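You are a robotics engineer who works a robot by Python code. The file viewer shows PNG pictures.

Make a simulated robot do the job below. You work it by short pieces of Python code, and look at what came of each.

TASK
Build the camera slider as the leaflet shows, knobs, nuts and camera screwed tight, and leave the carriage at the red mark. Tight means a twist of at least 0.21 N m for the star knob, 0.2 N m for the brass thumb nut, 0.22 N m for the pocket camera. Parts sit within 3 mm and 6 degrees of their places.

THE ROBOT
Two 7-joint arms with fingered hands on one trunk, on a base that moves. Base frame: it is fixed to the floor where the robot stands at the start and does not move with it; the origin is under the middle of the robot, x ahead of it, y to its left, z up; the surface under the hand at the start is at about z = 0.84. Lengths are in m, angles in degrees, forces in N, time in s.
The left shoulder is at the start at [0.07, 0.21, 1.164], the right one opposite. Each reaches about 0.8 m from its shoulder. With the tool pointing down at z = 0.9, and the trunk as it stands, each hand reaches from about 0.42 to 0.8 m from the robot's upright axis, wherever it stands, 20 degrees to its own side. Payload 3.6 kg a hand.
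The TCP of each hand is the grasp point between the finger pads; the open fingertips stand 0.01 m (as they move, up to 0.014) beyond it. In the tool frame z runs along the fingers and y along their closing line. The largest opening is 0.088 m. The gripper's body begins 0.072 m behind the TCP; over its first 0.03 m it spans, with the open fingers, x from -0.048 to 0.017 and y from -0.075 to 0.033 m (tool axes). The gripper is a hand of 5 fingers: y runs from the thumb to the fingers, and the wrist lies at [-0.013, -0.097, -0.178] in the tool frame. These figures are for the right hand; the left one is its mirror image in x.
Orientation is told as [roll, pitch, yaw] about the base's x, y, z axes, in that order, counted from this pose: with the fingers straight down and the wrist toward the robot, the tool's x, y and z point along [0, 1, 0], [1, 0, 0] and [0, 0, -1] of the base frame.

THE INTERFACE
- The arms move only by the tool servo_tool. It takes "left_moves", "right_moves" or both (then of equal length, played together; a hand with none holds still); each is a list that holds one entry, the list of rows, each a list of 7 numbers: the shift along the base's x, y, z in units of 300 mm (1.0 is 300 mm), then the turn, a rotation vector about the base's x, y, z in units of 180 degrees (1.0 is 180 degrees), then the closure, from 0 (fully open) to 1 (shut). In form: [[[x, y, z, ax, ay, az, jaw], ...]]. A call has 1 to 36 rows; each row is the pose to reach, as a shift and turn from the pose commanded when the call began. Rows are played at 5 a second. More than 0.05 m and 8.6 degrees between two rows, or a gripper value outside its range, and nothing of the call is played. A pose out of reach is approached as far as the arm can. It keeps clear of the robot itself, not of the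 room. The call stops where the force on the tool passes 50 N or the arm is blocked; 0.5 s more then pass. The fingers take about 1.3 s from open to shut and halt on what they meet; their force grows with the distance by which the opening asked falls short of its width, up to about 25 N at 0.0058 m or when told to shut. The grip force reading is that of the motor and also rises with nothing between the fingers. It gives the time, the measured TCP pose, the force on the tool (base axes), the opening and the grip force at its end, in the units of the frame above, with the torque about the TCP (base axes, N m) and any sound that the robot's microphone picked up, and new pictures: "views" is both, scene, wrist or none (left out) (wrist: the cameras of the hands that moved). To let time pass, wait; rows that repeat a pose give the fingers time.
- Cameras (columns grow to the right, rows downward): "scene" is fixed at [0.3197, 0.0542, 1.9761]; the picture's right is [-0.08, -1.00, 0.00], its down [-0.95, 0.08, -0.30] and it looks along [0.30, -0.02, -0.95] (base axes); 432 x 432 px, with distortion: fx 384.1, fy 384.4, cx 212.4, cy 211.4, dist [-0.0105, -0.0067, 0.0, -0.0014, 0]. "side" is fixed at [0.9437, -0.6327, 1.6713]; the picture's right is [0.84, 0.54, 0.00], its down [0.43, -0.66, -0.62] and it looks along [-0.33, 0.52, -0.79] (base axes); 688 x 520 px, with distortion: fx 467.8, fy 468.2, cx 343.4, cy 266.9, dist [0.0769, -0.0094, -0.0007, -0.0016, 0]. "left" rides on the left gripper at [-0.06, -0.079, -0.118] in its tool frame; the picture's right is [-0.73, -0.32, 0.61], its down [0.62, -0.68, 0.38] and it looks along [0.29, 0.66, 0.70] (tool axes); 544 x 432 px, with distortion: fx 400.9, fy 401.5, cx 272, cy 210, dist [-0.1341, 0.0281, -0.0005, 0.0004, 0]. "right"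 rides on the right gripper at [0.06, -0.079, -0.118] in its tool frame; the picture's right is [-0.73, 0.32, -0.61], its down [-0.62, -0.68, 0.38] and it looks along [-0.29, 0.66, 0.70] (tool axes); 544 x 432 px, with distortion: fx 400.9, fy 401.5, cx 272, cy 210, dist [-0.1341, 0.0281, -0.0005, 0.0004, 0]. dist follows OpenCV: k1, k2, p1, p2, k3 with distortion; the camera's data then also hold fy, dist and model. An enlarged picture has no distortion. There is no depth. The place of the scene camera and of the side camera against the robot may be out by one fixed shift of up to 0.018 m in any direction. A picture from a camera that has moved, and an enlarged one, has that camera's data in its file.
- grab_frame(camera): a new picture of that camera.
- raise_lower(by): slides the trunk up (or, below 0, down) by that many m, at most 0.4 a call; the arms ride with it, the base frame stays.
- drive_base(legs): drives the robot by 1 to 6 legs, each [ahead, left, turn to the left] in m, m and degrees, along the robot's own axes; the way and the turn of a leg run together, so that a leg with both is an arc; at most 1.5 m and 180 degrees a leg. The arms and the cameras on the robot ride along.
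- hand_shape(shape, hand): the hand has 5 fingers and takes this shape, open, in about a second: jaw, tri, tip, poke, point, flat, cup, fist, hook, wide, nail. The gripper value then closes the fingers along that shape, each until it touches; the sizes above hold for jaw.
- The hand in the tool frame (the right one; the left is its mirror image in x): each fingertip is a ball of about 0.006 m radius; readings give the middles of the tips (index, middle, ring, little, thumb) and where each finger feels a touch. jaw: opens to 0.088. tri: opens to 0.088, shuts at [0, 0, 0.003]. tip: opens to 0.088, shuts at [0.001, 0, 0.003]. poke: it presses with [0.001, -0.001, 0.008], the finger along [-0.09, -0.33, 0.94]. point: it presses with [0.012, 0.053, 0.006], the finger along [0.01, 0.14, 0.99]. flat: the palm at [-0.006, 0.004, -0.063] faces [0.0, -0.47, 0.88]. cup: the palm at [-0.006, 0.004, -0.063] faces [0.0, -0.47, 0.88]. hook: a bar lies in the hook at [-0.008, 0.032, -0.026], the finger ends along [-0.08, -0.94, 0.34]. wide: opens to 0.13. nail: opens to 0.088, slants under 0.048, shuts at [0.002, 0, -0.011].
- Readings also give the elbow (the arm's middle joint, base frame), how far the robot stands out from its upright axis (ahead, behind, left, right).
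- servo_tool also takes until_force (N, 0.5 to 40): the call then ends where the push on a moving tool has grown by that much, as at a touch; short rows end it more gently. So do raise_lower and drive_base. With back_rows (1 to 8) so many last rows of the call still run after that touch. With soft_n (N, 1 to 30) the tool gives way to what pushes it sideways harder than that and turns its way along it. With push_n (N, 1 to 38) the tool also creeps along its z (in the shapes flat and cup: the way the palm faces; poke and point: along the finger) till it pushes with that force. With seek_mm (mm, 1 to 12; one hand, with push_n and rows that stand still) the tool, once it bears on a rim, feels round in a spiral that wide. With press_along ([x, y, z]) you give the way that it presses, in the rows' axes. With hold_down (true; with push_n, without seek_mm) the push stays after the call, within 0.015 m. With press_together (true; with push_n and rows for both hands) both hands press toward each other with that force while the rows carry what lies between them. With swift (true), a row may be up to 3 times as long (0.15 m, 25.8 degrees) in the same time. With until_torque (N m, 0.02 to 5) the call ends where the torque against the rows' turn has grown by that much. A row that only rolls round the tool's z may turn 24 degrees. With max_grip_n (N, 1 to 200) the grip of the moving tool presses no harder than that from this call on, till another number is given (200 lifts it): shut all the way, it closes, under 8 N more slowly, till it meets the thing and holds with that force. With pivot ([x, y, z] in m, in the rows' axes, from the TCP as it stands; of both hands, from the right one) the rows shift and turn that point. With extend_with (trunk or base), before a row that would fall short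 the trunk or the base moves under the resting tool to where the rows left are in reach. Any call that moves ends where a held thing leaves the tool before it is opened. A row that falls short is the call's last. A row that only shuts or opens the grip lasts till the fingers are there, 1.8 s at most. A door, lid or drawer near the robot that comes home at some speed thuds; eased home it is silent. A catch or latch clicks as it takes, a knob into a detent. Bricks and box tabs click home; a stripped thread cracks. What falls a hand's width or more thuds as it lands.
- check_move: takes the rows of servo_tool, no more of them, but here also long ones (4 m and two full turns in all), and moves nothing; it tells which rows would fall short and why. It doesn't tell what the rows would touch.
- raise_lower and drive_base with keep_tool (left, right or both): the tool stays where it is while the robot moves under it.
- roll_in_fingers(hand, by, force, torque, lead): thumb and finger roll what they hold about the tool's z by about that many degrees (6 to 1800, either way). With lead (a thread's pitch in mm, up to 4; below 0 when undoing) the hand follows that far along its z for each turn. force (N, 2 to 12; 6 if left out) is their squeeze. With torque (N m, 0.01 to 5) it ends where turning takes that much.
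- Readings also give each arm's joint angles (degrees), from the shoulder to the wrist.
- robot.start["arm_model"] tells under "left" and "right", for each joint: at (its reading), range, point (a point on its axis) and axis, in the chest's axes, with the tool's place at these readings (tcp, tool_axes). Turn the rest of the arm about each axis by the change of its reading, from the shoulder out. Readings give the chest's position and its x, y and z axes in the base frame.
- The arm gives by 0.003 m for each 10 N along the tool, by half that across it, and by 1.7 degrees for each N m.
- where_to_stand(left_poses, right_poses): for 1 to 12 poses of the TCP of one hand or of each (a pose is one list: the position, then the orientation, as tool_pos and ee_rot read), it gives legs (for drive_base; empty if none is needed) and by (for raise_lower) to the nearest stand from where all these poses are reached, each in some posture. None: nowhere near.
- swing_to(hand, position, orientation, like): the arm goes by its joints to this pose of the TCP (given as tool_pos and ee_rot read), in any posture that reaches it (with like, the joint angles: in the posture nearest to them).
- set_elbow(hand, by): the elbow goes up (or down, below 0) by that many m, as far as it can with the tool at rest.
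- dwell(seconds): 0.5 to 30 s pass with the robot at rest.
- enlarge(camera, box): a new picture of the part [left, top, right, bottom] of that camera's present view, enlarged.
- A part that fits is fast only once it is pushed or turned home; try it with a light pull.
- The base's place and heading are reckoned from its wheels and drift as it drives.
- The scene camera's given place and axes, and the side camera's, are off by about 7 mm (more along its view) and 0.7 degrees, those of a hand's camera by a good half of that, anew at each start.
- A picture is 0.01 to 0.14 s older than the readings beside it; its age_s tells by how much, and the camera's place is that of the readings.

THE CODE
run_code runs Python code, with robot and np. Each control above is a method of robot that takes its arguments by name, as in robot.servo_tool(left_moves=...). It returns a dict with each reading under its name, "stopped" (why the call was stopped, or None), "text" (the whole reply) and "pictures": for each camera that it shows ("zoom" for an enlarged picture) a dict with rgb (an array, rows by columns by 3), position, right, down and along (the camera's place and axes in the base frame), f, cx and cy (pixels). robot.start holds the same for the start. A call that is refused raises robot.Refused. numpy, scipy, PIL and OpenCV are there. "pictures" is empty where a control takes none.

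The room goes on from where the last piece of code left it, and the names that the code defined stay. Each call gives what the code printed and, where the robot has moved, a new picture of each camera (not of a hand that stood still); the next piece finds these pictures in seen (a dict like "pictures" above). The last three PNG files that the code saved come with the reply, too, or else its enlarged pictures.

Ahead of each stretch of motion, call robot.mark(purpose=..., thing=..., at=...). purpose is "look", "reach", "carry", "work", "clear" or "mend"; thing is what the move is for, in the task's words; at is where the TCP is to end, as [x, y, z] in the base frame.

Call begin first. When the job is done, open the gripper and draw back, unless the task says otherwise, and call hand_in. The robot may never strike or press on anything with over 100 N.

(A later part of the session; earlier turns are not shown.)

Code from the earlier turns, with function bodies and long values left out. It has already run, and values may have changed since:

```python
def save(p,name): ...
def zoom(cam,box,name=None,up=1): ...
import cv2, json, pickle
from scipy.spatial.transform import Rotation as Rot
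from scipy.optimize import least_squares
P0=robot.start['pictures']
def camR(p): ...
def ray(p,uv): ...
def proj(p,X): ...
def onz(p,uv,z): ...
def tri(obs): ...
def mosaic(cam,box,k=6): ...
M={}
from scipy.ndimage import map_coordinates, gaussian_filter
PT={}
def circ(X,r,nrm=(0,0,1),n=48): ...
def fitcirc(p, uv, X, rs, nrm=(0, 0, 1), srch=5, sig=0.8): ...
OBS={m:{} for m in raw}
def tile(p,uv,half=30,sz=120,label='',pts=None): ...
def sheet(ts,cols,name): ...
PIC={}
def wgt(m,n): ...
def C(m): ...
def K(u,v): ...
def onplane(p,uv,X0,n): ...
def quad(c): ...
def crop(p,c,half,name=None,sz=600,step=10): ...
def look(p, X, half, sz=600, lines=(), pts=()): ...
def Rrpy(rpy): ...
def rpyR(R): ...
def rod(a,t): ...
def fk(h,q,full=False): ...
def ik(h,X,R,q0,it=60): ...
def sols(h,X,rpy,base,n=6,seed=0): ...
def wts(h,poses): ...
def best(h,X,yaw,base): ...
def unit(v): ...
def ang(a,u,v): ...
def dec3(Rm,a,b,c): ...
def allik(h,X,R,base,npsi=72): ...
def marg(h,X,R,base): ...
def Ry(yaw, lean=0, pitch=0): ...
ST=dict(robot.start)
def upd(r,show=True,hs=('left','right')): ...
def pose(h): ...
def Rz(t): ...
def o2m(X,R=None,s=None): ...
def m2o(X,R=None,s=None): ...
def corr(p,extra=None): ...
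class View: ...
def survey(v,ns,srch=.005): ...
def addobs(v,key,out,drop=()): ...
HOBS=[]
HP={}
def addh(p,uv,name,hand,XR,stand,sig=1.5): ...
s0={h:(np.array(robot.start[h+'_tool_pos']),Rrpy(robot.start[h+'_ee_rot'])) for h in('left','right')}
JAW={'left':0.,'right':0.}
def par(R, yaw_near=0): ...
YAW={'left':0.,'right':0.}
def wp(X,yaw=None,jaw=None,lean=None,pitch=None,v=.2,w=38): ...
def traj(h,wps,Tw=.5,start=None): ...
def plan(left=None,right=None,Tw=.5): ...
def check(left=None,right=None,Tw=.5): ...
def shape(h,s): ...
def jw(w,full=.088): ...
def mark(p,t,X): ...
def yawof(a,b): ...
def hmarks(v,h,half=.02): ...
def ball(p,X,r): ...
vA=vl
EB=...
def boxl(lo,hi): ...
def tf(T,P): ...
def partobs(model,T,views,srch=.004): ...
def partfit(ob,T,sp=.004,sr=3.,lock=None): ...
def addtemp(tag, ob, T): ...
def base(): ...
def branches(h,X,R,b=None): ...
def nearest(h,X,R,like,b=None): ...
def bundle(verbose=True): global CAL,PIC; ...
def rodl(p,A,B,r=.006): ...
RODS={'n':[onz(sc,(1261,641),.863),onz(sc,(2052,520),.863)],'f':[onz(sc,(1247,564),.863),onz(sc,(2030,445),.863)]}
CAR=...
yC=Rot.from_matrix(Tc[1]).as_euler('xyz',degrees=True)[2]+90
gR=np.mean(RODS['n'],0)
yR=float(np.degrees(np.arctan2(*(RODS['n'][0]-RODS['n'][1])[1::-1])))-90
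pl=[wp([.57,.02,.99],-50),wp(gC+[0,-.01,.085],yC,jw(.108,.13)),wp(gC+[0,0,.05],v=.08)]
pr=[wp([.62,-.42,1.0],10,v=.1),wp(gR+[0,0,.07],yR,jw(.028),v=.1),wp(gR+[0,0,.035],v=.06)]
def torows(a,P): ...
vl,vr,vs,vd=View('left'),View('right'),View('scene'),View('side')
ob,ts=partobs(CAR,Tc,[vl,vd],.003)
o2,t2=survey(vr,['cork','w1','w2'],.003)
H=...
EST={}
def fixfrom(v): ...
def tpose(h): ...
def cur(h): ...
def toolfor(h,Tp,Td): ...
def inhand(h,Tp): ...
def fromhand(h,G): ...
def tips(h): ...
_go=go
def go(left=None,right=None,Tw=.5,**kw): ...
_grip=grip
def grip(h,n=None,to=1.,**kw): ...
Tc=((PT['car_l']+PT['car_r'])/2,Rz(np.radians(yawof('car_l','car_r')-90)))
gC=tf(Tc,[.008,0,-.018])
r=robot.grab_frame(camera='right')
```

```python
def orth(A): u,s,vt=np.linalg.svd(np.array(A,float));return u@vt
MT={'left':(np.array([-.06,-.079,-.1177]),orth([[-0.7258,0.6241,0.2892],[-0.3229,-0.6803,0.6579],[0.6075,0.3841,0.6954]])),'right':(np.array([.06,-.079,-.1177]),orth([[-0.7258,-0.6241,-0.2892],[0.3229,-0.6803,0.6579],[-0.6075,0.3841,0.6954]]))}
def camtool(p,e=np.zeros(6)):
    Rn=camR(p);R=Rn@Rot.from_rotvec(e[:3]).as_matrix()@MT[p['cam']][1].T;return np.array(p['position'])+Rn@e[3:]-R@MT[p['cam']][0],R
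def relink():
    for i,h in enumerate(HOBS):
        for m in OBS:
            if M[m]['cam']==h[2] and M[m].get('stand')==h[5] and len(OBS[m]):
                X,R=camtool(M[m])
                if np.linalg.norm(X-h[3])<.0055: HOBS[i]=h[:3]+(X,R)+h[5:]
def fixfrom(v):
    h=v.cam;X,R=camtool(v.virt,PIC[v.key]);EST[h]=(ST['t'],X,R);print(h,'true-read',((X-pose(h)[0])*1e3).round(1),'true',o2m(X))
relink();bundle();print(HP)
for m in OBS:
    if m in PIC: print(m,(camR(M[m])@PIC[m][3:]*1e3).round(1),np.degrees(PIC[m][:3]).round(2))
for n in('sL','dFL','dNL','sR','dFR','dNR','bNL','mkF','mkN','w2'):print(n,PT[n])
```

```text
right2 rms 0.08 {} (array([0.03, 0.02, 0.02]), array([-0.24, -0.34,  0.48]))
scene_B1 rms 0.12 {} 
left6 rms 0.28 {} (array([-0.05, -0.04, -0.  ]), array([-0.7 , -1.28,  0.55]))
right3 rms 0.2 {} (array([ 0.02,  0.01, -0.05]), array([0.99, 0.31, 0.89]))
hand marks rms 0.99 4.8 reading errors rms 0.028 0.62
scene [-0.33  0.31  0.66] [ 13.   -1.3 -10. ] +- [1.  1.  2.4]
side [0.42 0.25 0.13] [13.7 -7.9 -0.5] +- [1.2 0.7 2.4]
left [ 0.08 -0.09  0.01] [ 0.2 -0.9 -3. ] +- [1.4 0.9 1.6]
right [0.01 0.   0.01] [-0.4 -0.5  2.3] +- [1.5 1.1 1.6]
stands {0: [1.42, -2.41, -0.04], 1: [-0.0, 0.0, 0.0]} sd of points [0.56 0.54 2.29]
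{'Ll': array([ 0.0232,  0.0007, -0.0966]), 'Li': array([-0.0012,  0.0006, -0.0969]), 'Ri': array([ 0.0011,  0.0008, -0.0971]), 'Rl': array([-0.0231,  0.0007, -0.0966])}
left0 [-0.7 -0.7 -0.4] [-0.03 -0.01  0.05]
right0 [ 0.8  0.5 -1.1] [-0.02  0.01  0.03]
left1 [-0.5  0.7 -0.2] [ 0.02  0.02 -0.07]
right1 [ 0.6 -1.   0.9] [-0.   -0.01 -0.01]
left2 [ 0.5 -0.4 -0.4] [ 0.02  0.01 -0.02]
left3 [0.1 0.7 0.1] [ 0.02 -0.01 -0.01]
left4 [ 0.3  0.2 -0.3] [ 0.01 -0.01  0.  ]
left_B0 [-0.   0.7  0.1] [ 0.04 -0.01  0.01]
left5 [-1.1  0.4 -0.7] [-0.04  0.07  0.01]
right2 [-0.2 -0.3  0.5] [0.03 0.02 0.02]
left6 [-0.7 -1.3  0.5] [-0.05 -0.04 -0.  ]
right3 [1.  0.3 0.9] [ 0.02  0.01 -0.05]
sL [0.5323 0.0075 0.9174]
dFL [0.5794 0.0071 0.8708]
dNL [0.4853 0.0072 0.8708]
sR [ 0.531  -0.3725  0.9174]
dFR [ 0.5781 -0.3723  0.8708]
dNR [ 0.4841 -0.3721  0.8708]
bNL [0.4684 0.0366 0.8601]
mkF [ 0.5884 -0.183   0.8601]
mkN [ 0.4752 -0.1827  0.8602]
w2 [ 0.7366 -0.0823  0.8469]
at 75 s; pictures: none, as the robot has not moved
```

```python
ZB=PT['bNL'][2];yb=yawof('sL','sR')-90
def boardT(): 
    cL=(PT['sL']*2+PT['dFL']+PT['dNL'])/4;cR=(PT['sR']*2+PT['dFR']+PT['dNR'])/4;d=cL-cR;return (np.r_[(cL+cR)[:2]/2,PT['bNL'][2]],Rz(np.arctan2(d[1],d[0])-np.pi/2))
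TB=boardT();yb=np.degrees(np.arctan2(TB[1][1,0],TB[1][0,0]));print(TB[0],yb)
XL=cur('left')[:3];XR=cur('right')[:3]
tL=tf(TB,[-.008,0,.019+.007]);tR=tf(TB,[-.027,-.205-.204-.012,.0205])
pl=[wp(XL+[0,0,.095],v=.1,lean=0,pitch=0),wp([.60,.15,.98],-5),wp(tL+[0,.01,.06],-90+yb),wp(tL,v=.06)]
pr=[wp(XR+[0,0,.075],v=.07),wp([.58,-.50,.945],yb,pitch=14,v=.15,w=15),wp(tR+[0,-.01,.04],pitch=20,v=.12),wp(tR,v=.05)]
r=check(pl,pr)
r2=check(None,pr+[wp(tR+[0,.195,0])])
if 'every row' in r['text']:
    mark('carry','carriage (left hand) and first rod (right hand)',tL);go(pl,pr,Tw=.6);print(ST['left_fingertips'],ST['right_fingertips'])
```

```text
[ 0.5317 -0.1825  0.8601] -0.19240796699726015
37 rows: every row is in reach
left fingertips at the last pose, as now bent (base frame): [[0.52, -0.231, 0.883], [0.535, -0.229, 0.88], [0.548, -0.229, 0.883], [0.561, -0.229, 0.9], [0.525, -0.129, 0.882]]
right fingertips at the last pose, as now bent (base frame): [[0.512, -0.595, 0.876], [0.512, -0.61, 0.876], [0.519, -0.624, 0.935], [0.52, -0.634, 0.939], [0.496, -0.603, 0.883]]
32 rows: every row is in reach
right fingertips at the last pose, as now bent (base frame): [[0.512, -0.4, 0.876], [0.512, -0.415, 0.876], [0.519, -0.429, 0.935], [0.52, -0.439, 0.939], [0.496, -0.408, 0.883]]
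t 82.9 stopped: None
  left [0.5241, -0.1817, 0.8847] [0.0, -0.6, -90.0] F [0.4, 0.9, 1.3] T [0.21, 0.06, 0.0] w 0.086 g 21.6 q [96.3, 23.1, -116.1, 111.0, 90.1, -28.3, -5.0]
  right [0.5045, -0.6035, 0.8813] [0.2, 20.1, 0.1] F [0.3, 0.6, -0.5] T [-0.01, 0.02, 0.0] w 0.007 g 21.7 q [81.7, 96.5, -97.3, 107.5, 82.4, -58.2, 12.7]
   | left_touch: [[-0.0064, 0.0466, -0.0154], [0.0092, 0.0449, 0.0037], [0.0231, 0.0443, -0.0004], -, [-0.0016, -0.0455, -0.0118]]
   | right_touch: [[0.0071, 0.0055, 0.0019], [-0.01, 0.0053, 0.0026], -, -, [-0.0018, -0.0053, 0.0014]]
   | left joints allow a turn about the tool's z of: [0.0, 0.0]
   | right joints allow a turn about the tool's z of: [40.0, -70.0]
[[-0.0058, 0.0504, 0.0], [0.0089, 0.0479, 0.0039], [0.0232, 0.0472, 0.0], [0.0361, 0.049, -0.0173], [-0.0012, -0.051, 0.0014]] [[0.0073, 0.0087, 0.0028], [-0.0101, 0.0086, 0.0038], [-0.021, -0.0036, -0.0556], [-0.032, -0.006, -0.0594], [-0.0017, -0.0072, 0.0021]]
at 83 s; pictures: scene, right, left, side
```

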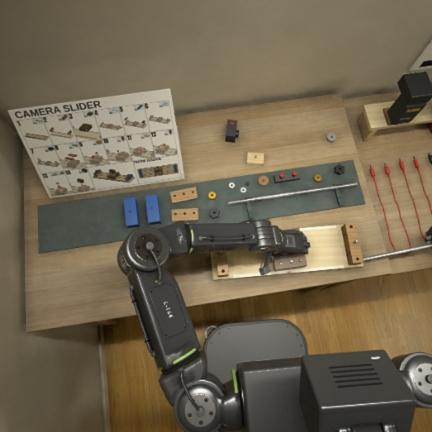

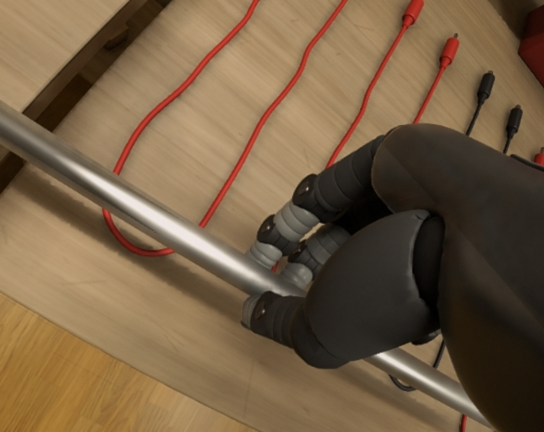

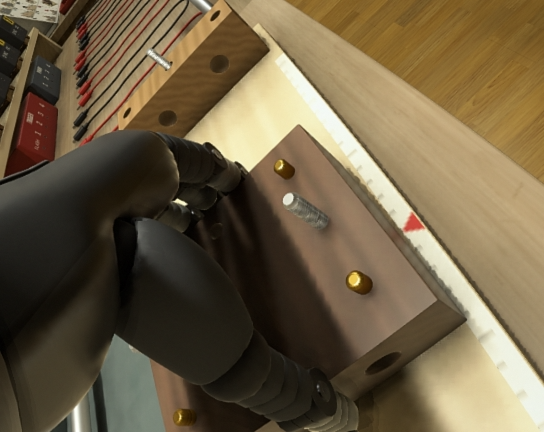

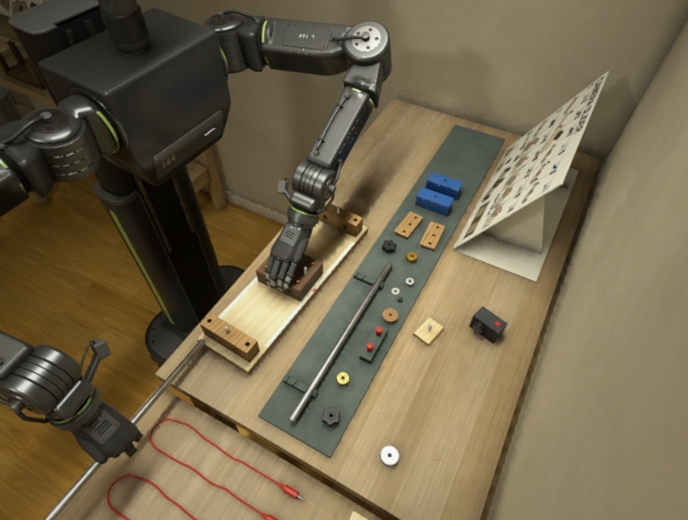

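```python
vl,vr,vs,vd=View('left'),View('right'),View('scene'),View('side')
TRb=(tf(TB,[0,-.19,.04]),TB[1])
ob,ts=partobs(EB,TRb,[vl,vs,vd],.002);sheet(ts,9,'a.png')
Tc=(tf(TB,[0,0,.036+.005]),TB[1])
Q=[v.look(Tc[0]-[0,0,.01],.08,600,lines=[tf(Tc,l) for l in boxl([-.055,-.045,-.036],[.055,.045,0])]) for v in(vl,vs,vd)]
X,R=tpose('right');A=X+R@[.204,0,.001];Bk=X+R@[-.204,0,.001]
Q2=[v.look(A,.025,300,lines=rodl(v.c(),A,Bk)) for v in(vl,vs,vd)]+[vr.look(X+R@[.09,0,0],.025,300,lines=rodl(vr.c(),A,Bk))]
Q.append({'rgb':np.vstack([np.hstack([q['rgb'] for q in Q2[:2]]),np.hstack([q['rgb'] for q in Q2[2:]])])})
sheet([q['rgb'] for q in Q],2,'b.png')
```

```text
at 83 s; pictures: a.png, b.png
```

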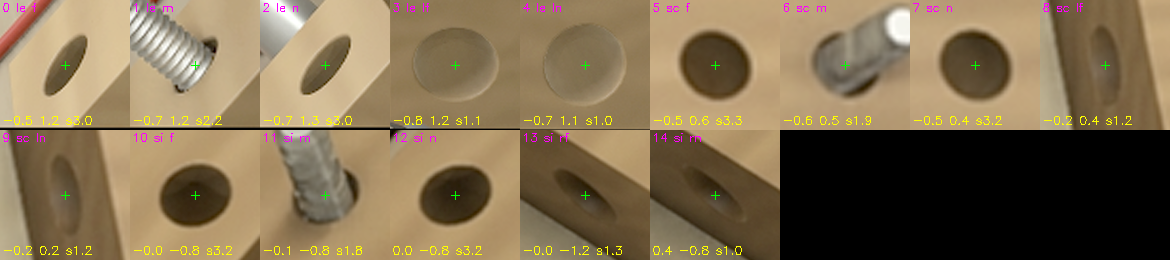

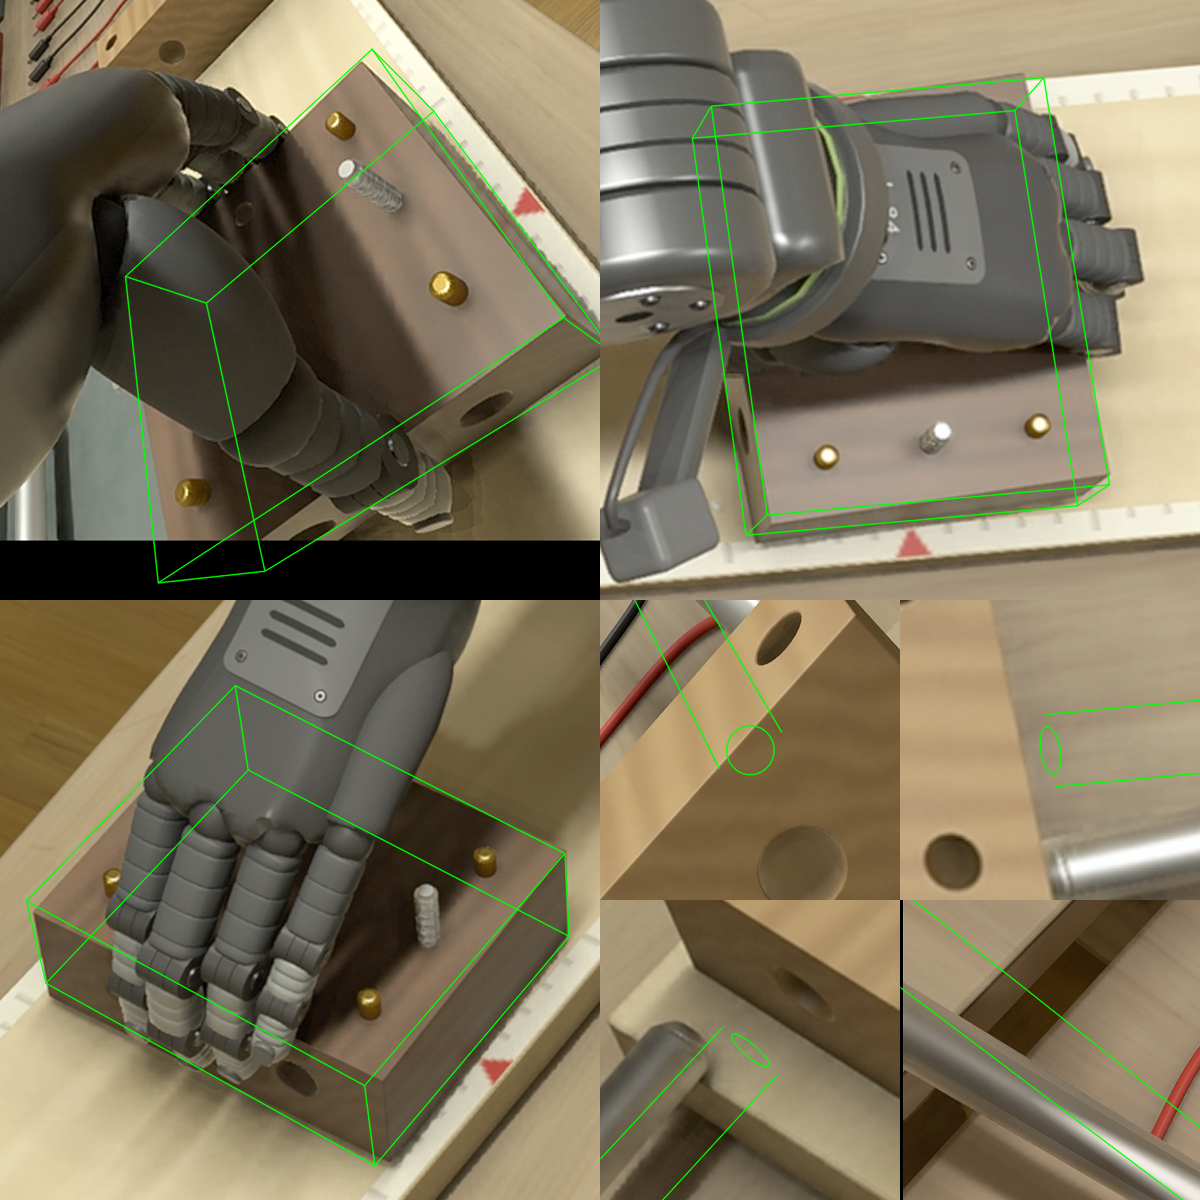

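```python
obR=[ob[i] for i in(0,2,3,4,5,7,10,12)];addtemp('R',obR,TRb)
for q,us in((Q[1],{'Ll':(355,168),'Li':(371,263)}),(Q[2],{'Li':(241,56),'Ll':(320,95)})):
    for n,u in us.items(): addh(q,u,n,'left',camtool(vl.virt),1,2.)
bundle(False);fixfrom(vl);TRb=partfit(obR,TRb,sr=.3)
def man(v,q,c,uv,n=''): return (v,np.array(c,float),v.tov(q,uv),n)
oc=[man(vl,Q[0],c,u,n) for n,c,u in[('NR',[-.055,-.045,0],(361,62)),('NL',[-.055,.045,0],(563,318)),('pNR',[-.04,-.028,.006],(336,121)),('pNL',[-.04,.028,.006],(443,284)),('sN',[-.04,0,.019],(346,170)),('pFL',[.04,.028,.006],(186,492)),('ln',[-.027,.045,-.017],(487,408))]]
oc+=[man(vs,Q[1],c,u,n) for n,c,u in[('NL',[-.055,.045,0],(170,524)),('NR',[-.055,-.045,0],(507,475)),('FR',[.055,-.045,0],(424,74)),('pNL',[-.04,.028,.006],(226,456)),('pNR',[-.04,-.028,.006],(439,426)),('sN',[-.04,0,.019],(342,431))]]
oc+=[man(vd,Q[2],c,u,n) for n,c,u in[('NR',[-.055,-.045,0],(32,311)),('FR',[.055,-.045,0],(384,481)),('FL',[.055,.045,0],(566,254)),('pFR',[.04,-.028,.006],(369,396)),('pFL',[.04,.028,.006],(485,255)),('sF',[.04,0,.019],(427,291)),('rf',[.027,-.045,-.017],(296,480))]]
Tc=partfit(oc,Tc,sp=.01,sr=5)
def rodseg(v,A,B,srch=.006,r=.006):
    A=np.array(A);B=np.array(B);mid=(A+B)/2;half=np.linalg.norm(B-A)/2+srch+.008;q=v.look(mid,half,700);g=np.sqrt(q['clean'].astype(np.float32));g=np.stack([gaussian_filter(g[...,i],1.) for i in range(3)],-1)
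    n=unit(np.cross(unit(B-A),mid-q['position']));s=np.linspace(0,1,40);off=np.arange(-srch-r,srch+r+1e-6,.0001)
    U=proj(q,((A+np.outer(s,B-A))[:,None,:]+off[None,:,None]*n).reshape(-1,3));I=np.stack([map_coordinates(g[...,i],[U[:,1],U[:,0]],order=1,mode='nearest') for i in range(3)],-1).reshape(40,len(off),3)
    Gd=np.linalg.norm(np.gradient(I,axis=1),axis=2)**.6;best=(-1,)
    for rr in(r-.0002,r-.0001,r):
        k_=int(round(rr/.0001));Sx=np.roll(Gd,k_,1)+np.roll(Gd,-k_,1);c0=len(off)//2;m=int(srch/.0001)-1;ds=np.arange(-m,m+1)
        idx=np.round(c0+ds[:,None,None]*(1-s)+ds[None,:,None]*s).astype(int);sc_=Sx[np.arange(40),idx].mean(-1);i,j=np.unravel_index(sc_.argmax(),sc_.shape)
        if sc_[i,j]>best[0]: best=(sc_[i,j],ds[i]*.0001,ds[j]*.0001,rr)
    A2,B2=A+best[1]*n,B+best[2]*n
    for sg in(1,-1):
        for t in np.linspace(0,1,9): cv2.circle(q['rgb'],tuple(int(round(a)) for a in proj(q,A2+t*(B2-A2)+sg*best[3]*n)),2,(0,255,0),-1)
    return (v,v.tov(q,proj(q,A2)),v.tov(q,proj(q,B2))),cv2.resize(q['rgb'],(400,400),interpolation=cv2.INTER_AREA)
def rodfit(segs,A,B):
    A=np.array(A);B=np.array(B);pl_=[]
    for v,a,b in segs:
        c=v.c();o,da=ray(c,a);_,db=ray(c,b);pl_+=[(o,da,.25 if v.cam in('scene','side') or v.key else .8),(o,db,.25 if v.cam in('scene','side') or v.key else .8)]
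    def mk(x): return A+[x[0],0,x[1]],B+[x[2],0,x[3]]
    def res(x):
        a,b=mk(x);u=unit(b-a);return np.array([np.dot(a-o,unit(np.cross(u,d)))*1000/s for o,d,s in pl_])
    s=least_squares(lambda x:np.r_[res(x),x/.02],np.zeros(4),x_scale=1e-3);a,b=mk(s.x);u=unit(a-b)
    print('rod tip',a,'rear',b,'yaw %.2f rise %.2f'%(np.degrees(np.arctan2(-u[0],u[1])),np.degrees(np.arcsin(u[2]))),'res',(res(s.x)*[p[2] for p in pl_]).round(2));return a,b
tipp=tri([(Q2[1],(155,268)),(Q2[2],(85,134))]);print(tipp)
A=tipp[0];X=tpose('right')[0];Bk=A+unit(X-A)*.408
def seg(s0,s1): u=unit(Bk-A);return A+s0*u,A+s1*u
sg=[rodseg(vs,*seg(.01,.08)),rodseg(vs,*seg(.08,.15)),rodseg(vd,*seg(.02,.08)),rodseg(vd,*seg(.09,.16)),rodseg(vd,*seg(.25,.30)),rodseg(vr,*seg(.11,.18)),rodseg(vr,*seg(.27,.33))]
sheet([s[1] for s in sg],3,'a.png')
```

```text
left true-read [-0.   0.2  0.1] true [ 0.5241 -0.1815  0.8848]
part at [ 0.5308 -0.3718  0.9004] rpy [ 0.04  0.02 -0.2 ] res {'lef': [-0.16, -0.01], 'len': [-0.02, -0.09], 'lelf': [0.15, 0.04], 'leln': [0.06, 0.14], 'scf': [0.01, -0.09], 'scn': [0.06, 0.09], 'sif': [0.03, 0.04], 'sin': [-0.03, -0.05]}
part at [ 0.5321 -0.1809  0.898 ] rpy [-1.85  0.36  2.76] res {'leNR': [0.22, -0.56], 'leNL': [0.98, -0.39], 'lepNR': [-0.32, 0.25], 'lepNL': [-0.11, 0.39], 'lesN': [0.66, 0.23], 'lepFL': [-0.18, 0.31], 'leln': [-0.31, 0.45], 'scNL': [0.04, 0.21], 'scNR': [0.93, 0.06], 'scFR': [-0.1, -0.5], 'scpNL': [0.17, -0.26], 'scpNR': [-0.08, -0.49], 'scsN': [-0.27, -0.01], 'siNR': [-0.14, -0.08], 'siFR': [-0.32, 0.26], 'siFL': [0.29, -0.88], 'sipFR': [-0.03, 0.63], 'sipFL': [0.04, 0.21], 'sisF': [-0.25, 0.8], 'sirf': [-0.17, -0.72]}
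(array([ 0.4856, -0.4002,  0.8701]), [0.48, 0.48])
at 83 s; pictures: a.png
```

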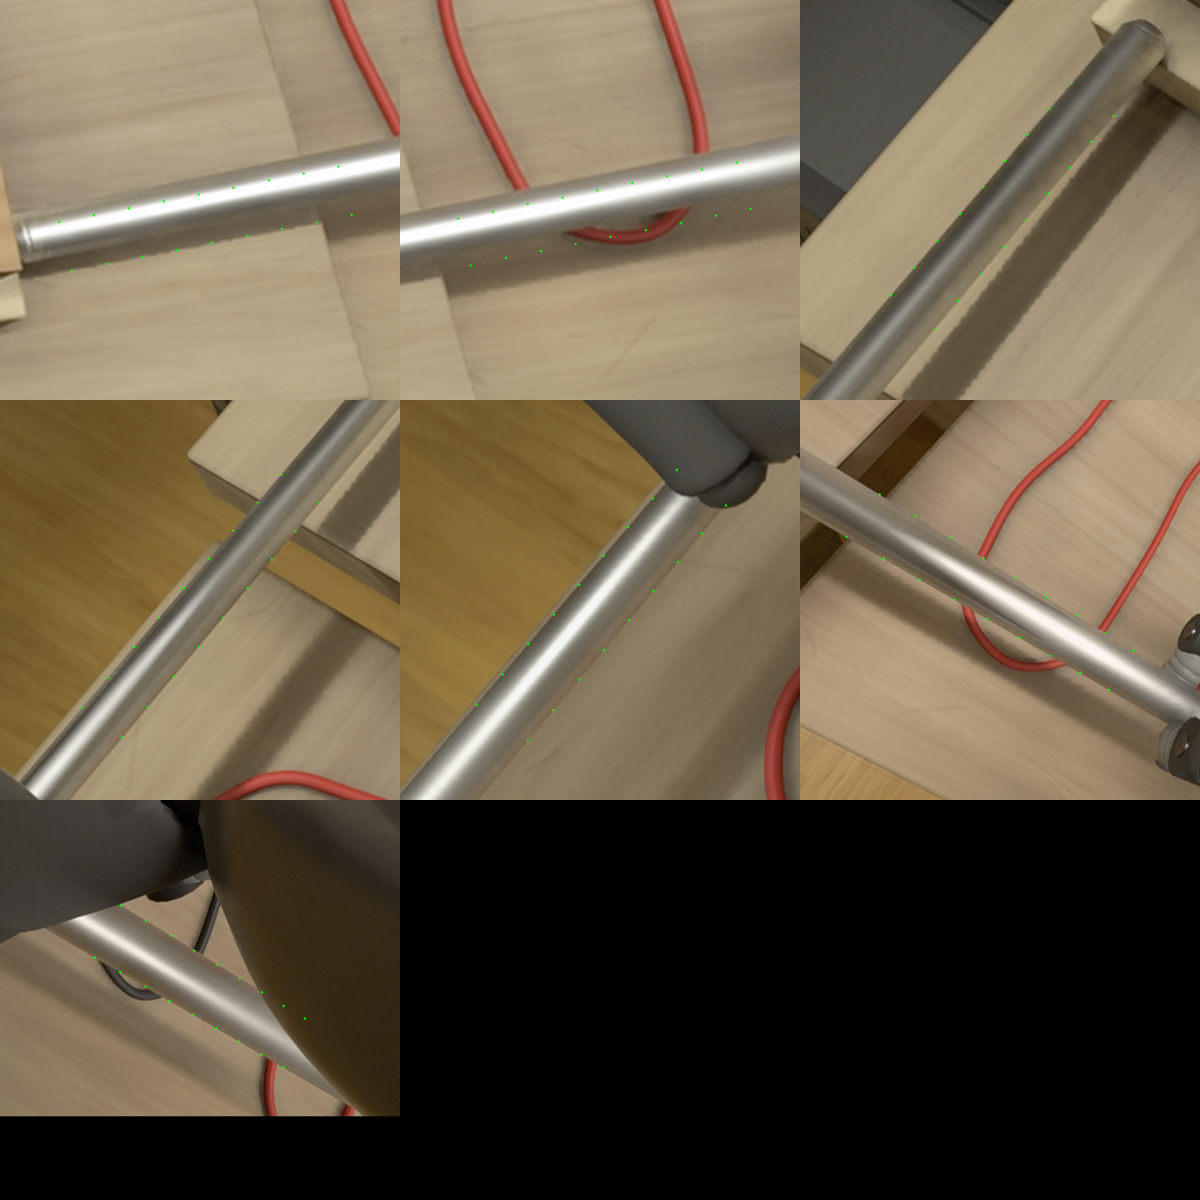

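```python
def rodT(A,Bp):
    u=unit(np.array(A)-Bp);x=unit(np.cross(u,[0,0,1]));return (np.array(A),np.c_[x,u,np.cross(x,u)])
X,R=tpose('right');Trod=rodT(A,X+R@[0,0,.0015]);print(Rot.from_matrix(Trod[1]).as_euler('xyz',degrees=True))
hole=tf(TRb,[-.027,-.015,-.020]);print(hole)
Xr,o_r=toolfor('right',Trod,(hole+[0,-.006,0],TB[1]))
Xl,o_l=toolfor('left',Tc,(tf(TB,[0,0,.0363]),TB[1]));print(Xr,o_r,Xl,o_l)
Gc=inhand('left',Tc);Grod=inhand('right',Trod)
mark('carry','carriage (left hand) and first rod (right hand)',Xl)
go([wp(Xl,v=.005,w=4,**o_l)],[wp(Xr,v=.01,w=5,**o_r)],Tw=.6,hold=2);print(ST['left_fingertips'],ST['right_fingertips'])
vl,vr,vs,vd=View('left'),View('right'),View('scene'),View('side')
Trod=fromhand('right',Grod);A=Trod[0];Bk=tf(Trod,[0,-.408,0])
def hl(c): return [circ(c,.0066,(0,1,0),25)[list(range(25))+[0]]]
Q2=[v.look(A,.018,500,lines=rodl(v.c(),A-unit(A-Bk)*0,Bk)+hl(hole)) for v in(vs,vd)]
Tc=fromhand('left',Gc)
CP=[[a*.04,b*.028,.006] for a in(1,-1) for b in(1,-1)]+[[.04,0,.019],[-.04,0,.019]]
Q=[v.look(Tc[0]-[0,0,.01],.08,600,lines=[tf(Tc,l) for l in boxl([-.055,-.045,-.036],[.055,.045,0])],pts=tf(Tc,CP)) for v in(vl,vs,vd)]
sheet([q['rgb'] for q in Q2],2,'a.png');sheet([q['rgb'] for q in Q],2,'b.png')
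```

```text
[-2.6377  0.      4.9915]
[ 0.5038 -0.3867  0.8804]
[ 0.5036 -0.5971  0.8818] {'yaw': np.float64(-4.116016015112088), 'lean': np.float64(3.0023286215767446), 'pitch': np.float64(20.302782263580568)} [ 0.5237 -0.1823  0.8832] {'yaw': np.float64(-92.97806227093231), 'lean': np.float64(0.25301169565972736), 'pitch': np.float64(1.3479129757826998)}
t 85.7 stopped: None
  left [0.5234, -0.1839, 0.8837] [0.2, 1.3, -92.2] F [-1.3, 0.0, 3.7] T [0.05, 0.01, 0.22] w 0.0852 g 22.0 q [96.4, 21.7, -115.7, 109.5, 93.4, -30.5, -9.0]
  right [0.5042, -0.5976, 0.8803] [3.2, 20.3, -4.1] F [-0.2, 0.3, -0.3] T [-0.01, 0.0, 0.01] w 0.0001 g 9.6 q [81.6, 96.8, -97.5, 107.8, 83.7, -57.8, 17.8]
   | left_mean force: [-0.18, -0.16, 4.07]
   | left_touch: [[-0.0067, 0.0454, -0.0136], [0.0093, 0.0447, 0.0041], [0.023, 0.0438, 0.0002], -, [-0.0027, -0.045, -0.0123]]
   | right_mean force: [0.0, 0.12, -0.41]
   | left joints allow a turn about the tool's z of: [110.0, 0.0]
   | right joints allow a turn about the tool's z of: [40.0, -70.0]
[[-0.0049, 0.0518, -0.0003], [0.0089, 0.0479, 0.0039], [0.0232, 0.0472, 0.0], [0.0361, 0.049, -0.0173], [-0.0021, -0.0511, 0.0008]] [[0.0073, 0.0006, 0.0015], [-0.008, -0.0053, -0.0025], [-0.0209, -0.0026, -0.0545], [-0.0309, -0.0041, -0.0605], [0.0003, 0.0114, -0.0046]]
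at 86 s; pictures: scene, right, side, a.png, b.png
```

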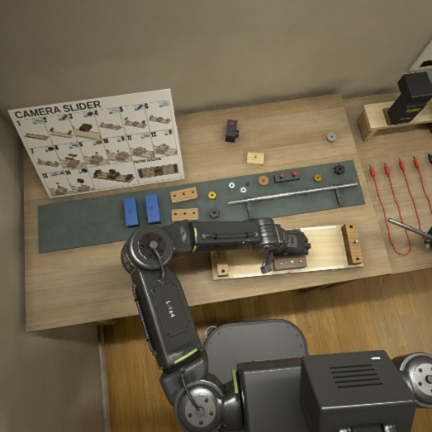

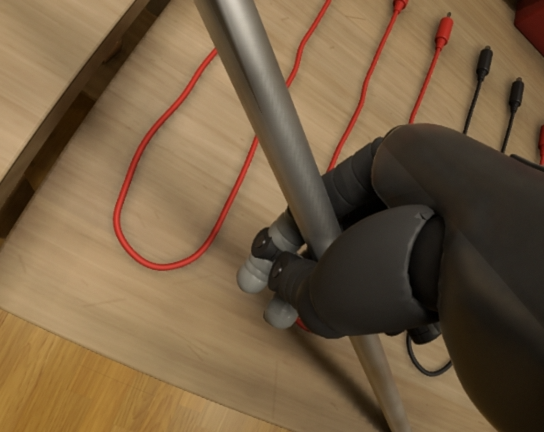

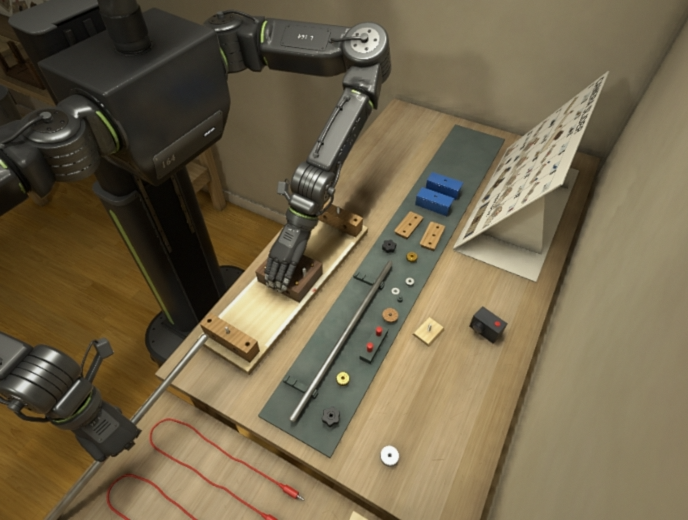

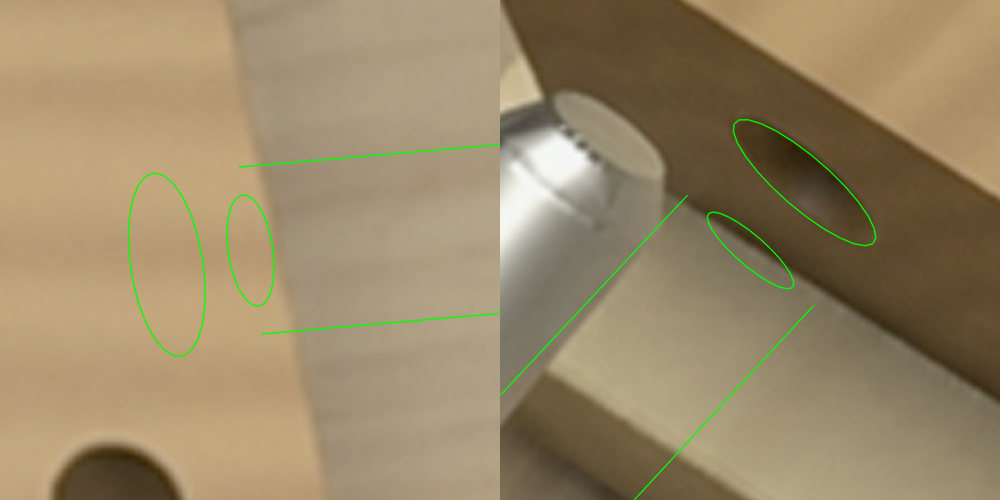

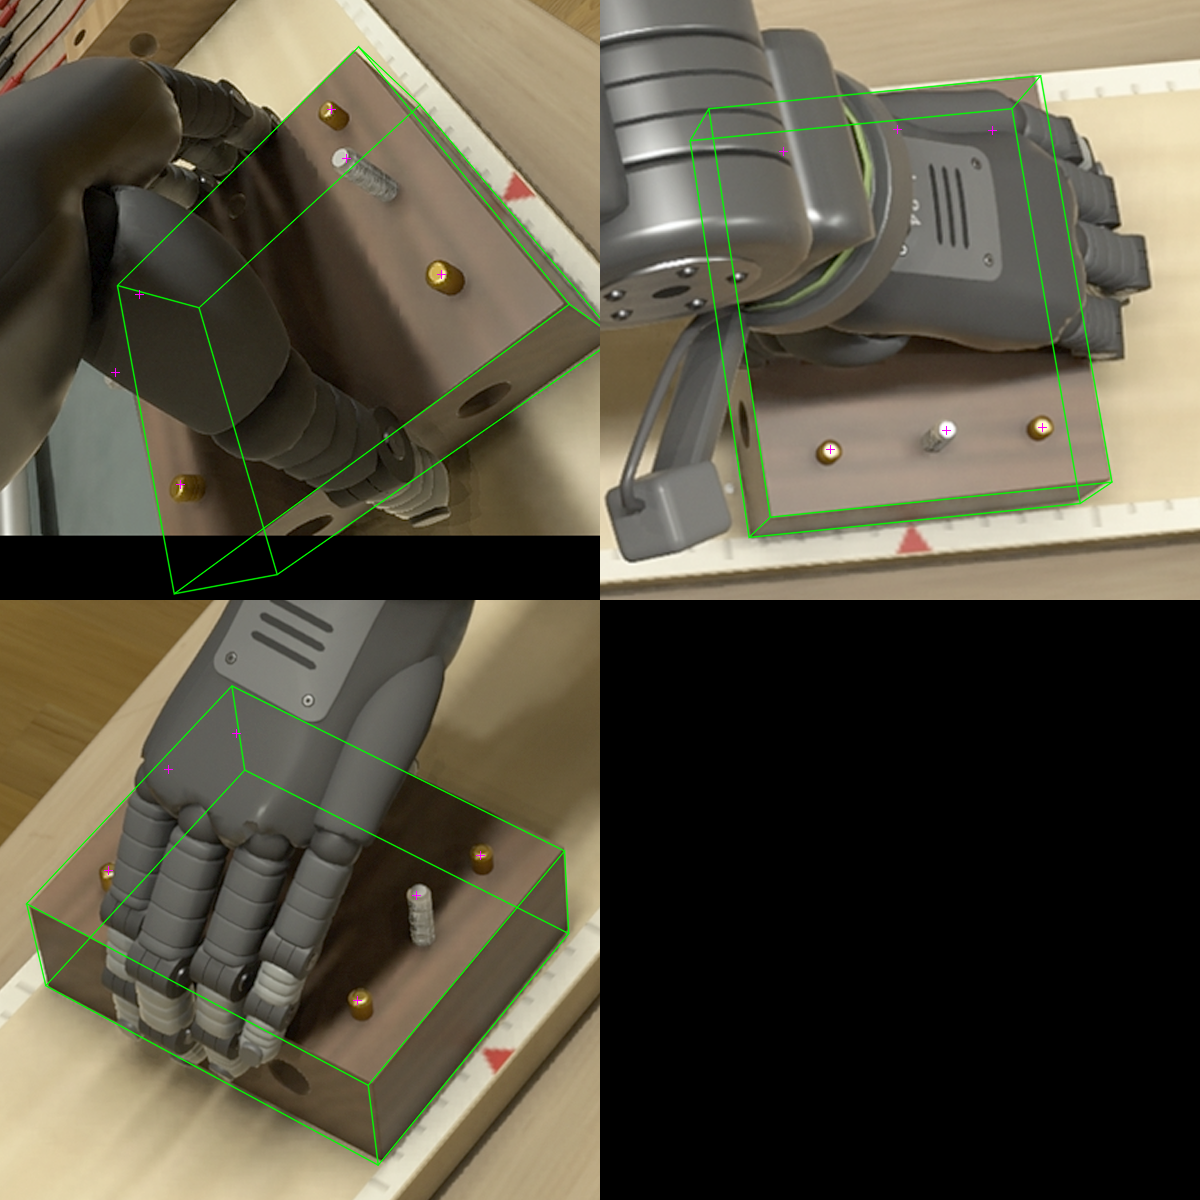

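```python
X,R=tpose('right')
Q=[vd.look(X+[0,0,.02],.23,900),vr.look(X+R@[0,0,-.02],.08,900),vs.look([.52,-.46,.95],.1,900)]
save(Q[0],'a.png');save(Q[1],'b.png');save(Q[2],'c.png')
```

```text
at 86 s; pictures: a.png, b.png, c.png
```

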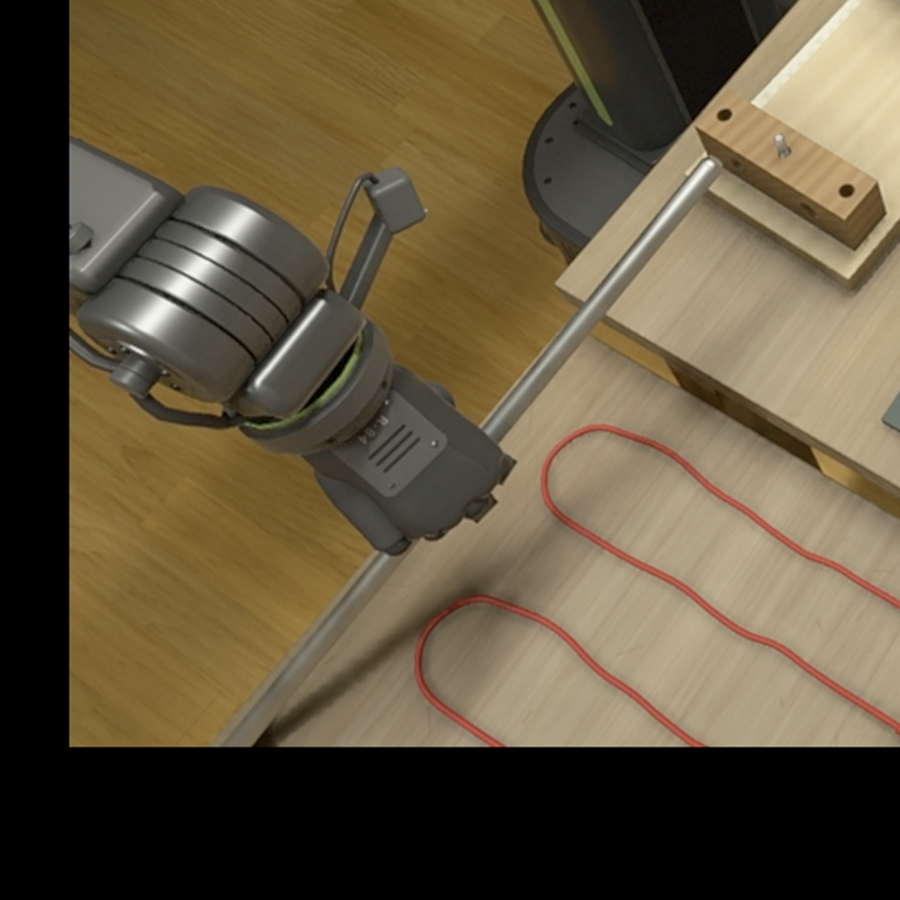

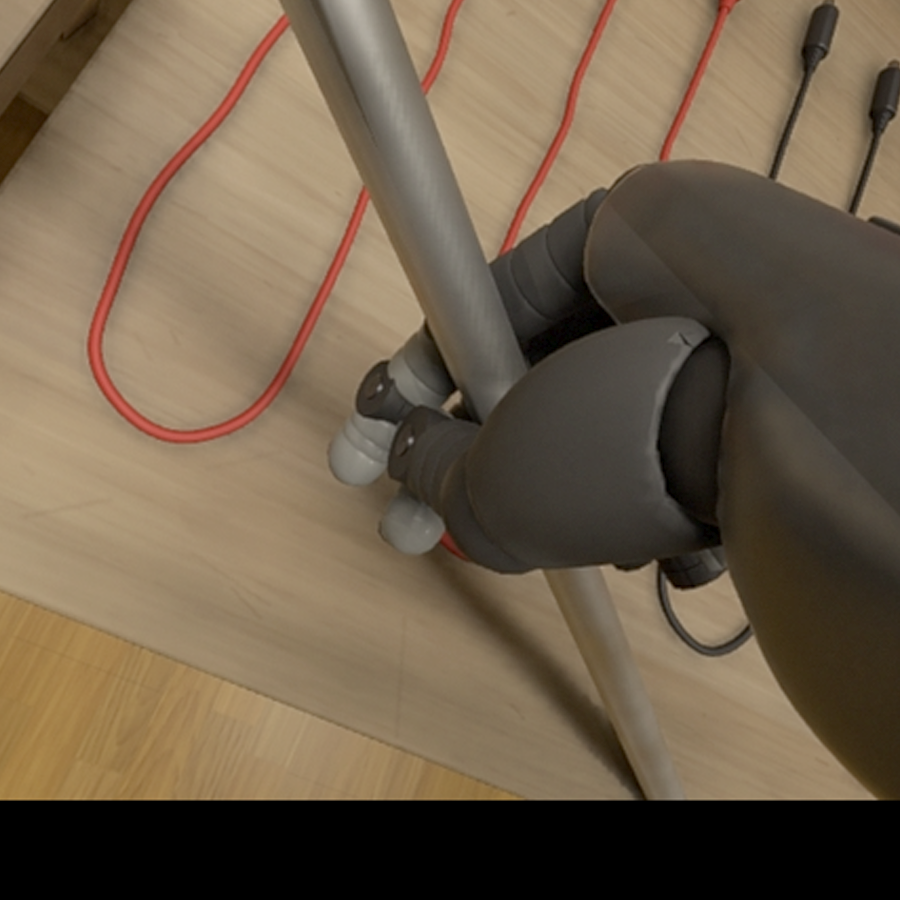

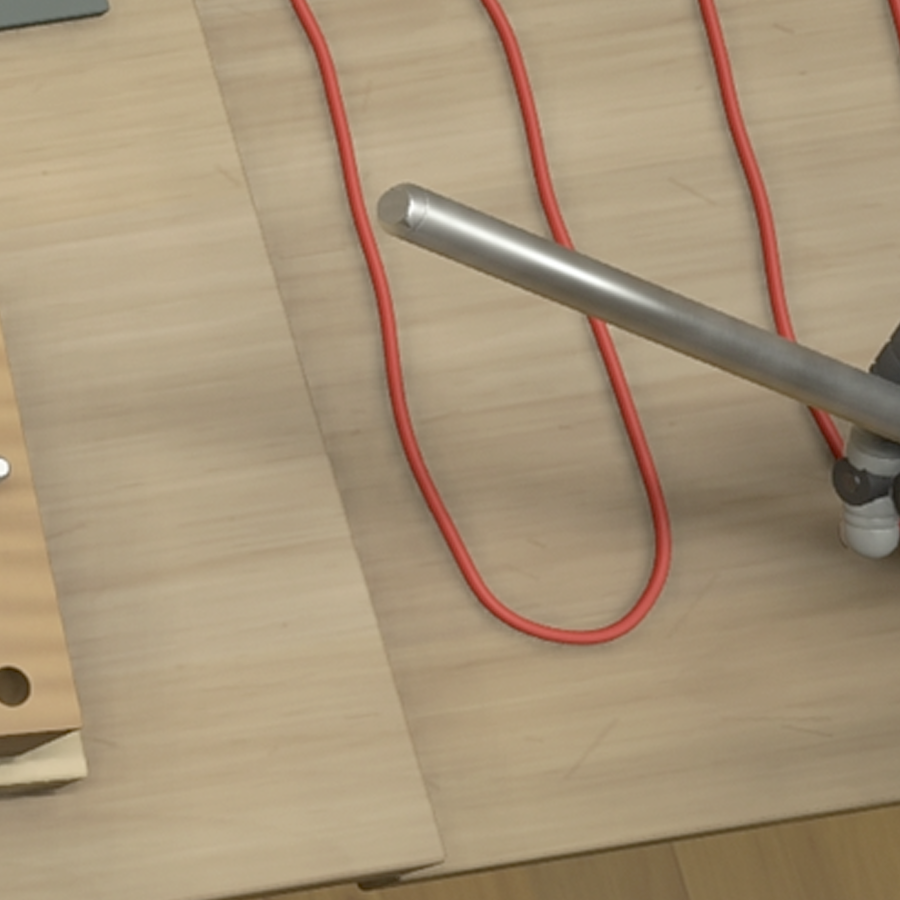

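```python
A,e=tri([(Q[0],(710,161)),(Q[2],(395,208))]);print('tip',A,e)
# rod axis from the centre lines in three views
def cl(v,q,a,b): return (v,v.tov(q,a),v.tov(q,b))
segs=[cl(vd,Q[0],(690,188),(500,425)),cl(vd,Q[0],(380,566),(245,738)),cl(vr,Q[1],(345,15),(470,335)),cl(vr,Q[1],(578,585),(662,790)),cl(vs,Q[2],(440,224),(860,397))]
u=unit(X+R@[0,0,-.025]-A);A,Bk=rodfit(segs,A,A+u*.408);u=unit(Bk-A);Bk=A+u*.408;print('rear',Bk)
s=np.dot(X-A,u);print('along',s,'in tool: point',R.T@(A+s*u-X),'dir',R.T@-u)
cb=tri([(Q[0],(597,427)),(Q[2],(500,612))]);print('cable',cb)
print('corner',tri([(Q[0],(556,287)),(Q[2],(443,862))]))
for z in(.79,.80,.81): print(z,onz(Q[2],(900,803),z),onz(Q[2],(460,872),z),onz(Q[0],(215,742),z),onz(Q[0],(485,420),z),onz(Q[1],(0,592),z),onz(Q[1],(520,798),z))
print(ST['right_fingertips'],ST['right_joint angles'])
```

```text
tip [ 0.5621 -0.4323  1.0067] [0.62, 0.62]
rod tip [ 0.5628 -0.4323  1.0071] rear [ 0.4769 -0.7696  0.806 ] yaw -14.28 rise 30.02 res [ 0.07 -0.86  1.28 -0.52 -1.73 -0.39 -0.51  0.65  0.11  0.1 ]
rear [ 0.4756 -0.7747  0.803 ]
along 0.2141111816252234 in tool: point [-0.0124  0.0067 -0.0234] dir [ 0.88   -0.03   -0.4739]
cable (array([ 0.5059, -0.5371,  0.8013]), [1.08, 1.08])
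corner (array([ 0.4416, -0.4926,  0.8353]), [0.25, 0.25])
0.79 [ 0.4499 -0.6327  0.79  ] [ 0.443  -0.5184  0.79  ] [ 0.4554 -0.7627  0.79  ] [ 0.4419 -0.5676  0.79  ] [ 0.4442 -0.5523  0.79  ] [ 0.4551 -0.7272  0.79  ]
0.8 [ 0.4489 -0.6268  0.8   ] [ 0.442  -0.5135  0.8   ] [ 0.4611 -0.7614  0.8   ] [ 0.4478 -0.5685  0.8   ] [ 0.4456 -0.5519  0.8   ] [ 0.4561 -0.7191  0.8   ]
0.81 [ 0.4479 -0.621   0.81  ] [ 0.4411 -0.5087  0.81  ] [ 0.4668 -0.76    0.81  ] [ 0.4536 -0.5693  0.81  ] [ 0.447  -0.5515  0.81  ] [ 0.457  -0.7111  0.81  ]
[[0.0073, 0.0006, 0.0015], [-0.008, -0.0053, -0.0025], [-0.0209, -0.0026, -0.0545], [-0.0309, -0.0041, -0.0605], [0.0003, 0.0114, -0.0046]] [81.6, 96.8, -97.5, 107.8, 83.7, -57.8, 17.8]
at 86 s; pictures: none, as the robot has not moved
```

```python
c=cur('right');Cc=A+.205*u;print(Cc,c)
X1=c[:3]+[-.0234,.039,-.032]
mark('mend','first rod',X1)
go(None,[wp(X1,.5,v=.022,w=5)],Tw=.8,hold=2);print(ST['right_fingertips'])
vr,vs,vd=View('right'),View('scene'),View('side');X,R=tpose('right')
Q=[vd.look(X+[0,0,.02],.23,900),vr.look(X+R@[0,0,-.02],.08,900),vs.look([.52,-.46,.92],.12,900)]
save(Q[0],'a.png');save(Q[1],'b.png');save(Q[2],'c.png')
```

```text
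[ 0.519  -0.6044  0.9046] [ 0.5039 -0.5973  0.881  -4.1     3.2    20.3     1.    ]
t 89.6 stopped: None
  right [0.4808, -0.557, 0.8504] [3.1, 20.3, 0.7] F [0.8, 0.5, -0.2] T [-0.09, 0.01, 0.03] w 0.0001 g 22.4 q [77.5, 97.5, -100.5, 115.6, 77.3, -51.9, 22.3]
   | left_mean force: [-0.27, 0.21, 3.85]
   | left_touch: [[-0.007, 0.0466, -0.0146], [0.0083, 0.0452, 0.0039], [0.022, 0.044, -0.0002], -, [-0.0027, -0.0451, -0.0119]]
   | right_mean force: [0.15, 0.31, 0.23]
   | right_touch: [[0.0063, 0.0134, -0.031], -, [-0.0222, 0.0045, -0.0298], -, [-0.0007, 0.0018, -0.0252]]
   | right joints allow a turn about the tool's z of: [40.0, -80.0]
[[0.0042, -0.0007, 0.0011], [-0.0077, -0.0075, -0.0043], [-0.0208, -0.0025, -0.0565], [-0.0309, -0.0041, -0.0605], [-0.0009, 0.0118, -0.005]]
at 90 s; pictures: scene, right, side, a.png, b.png, c.png
```

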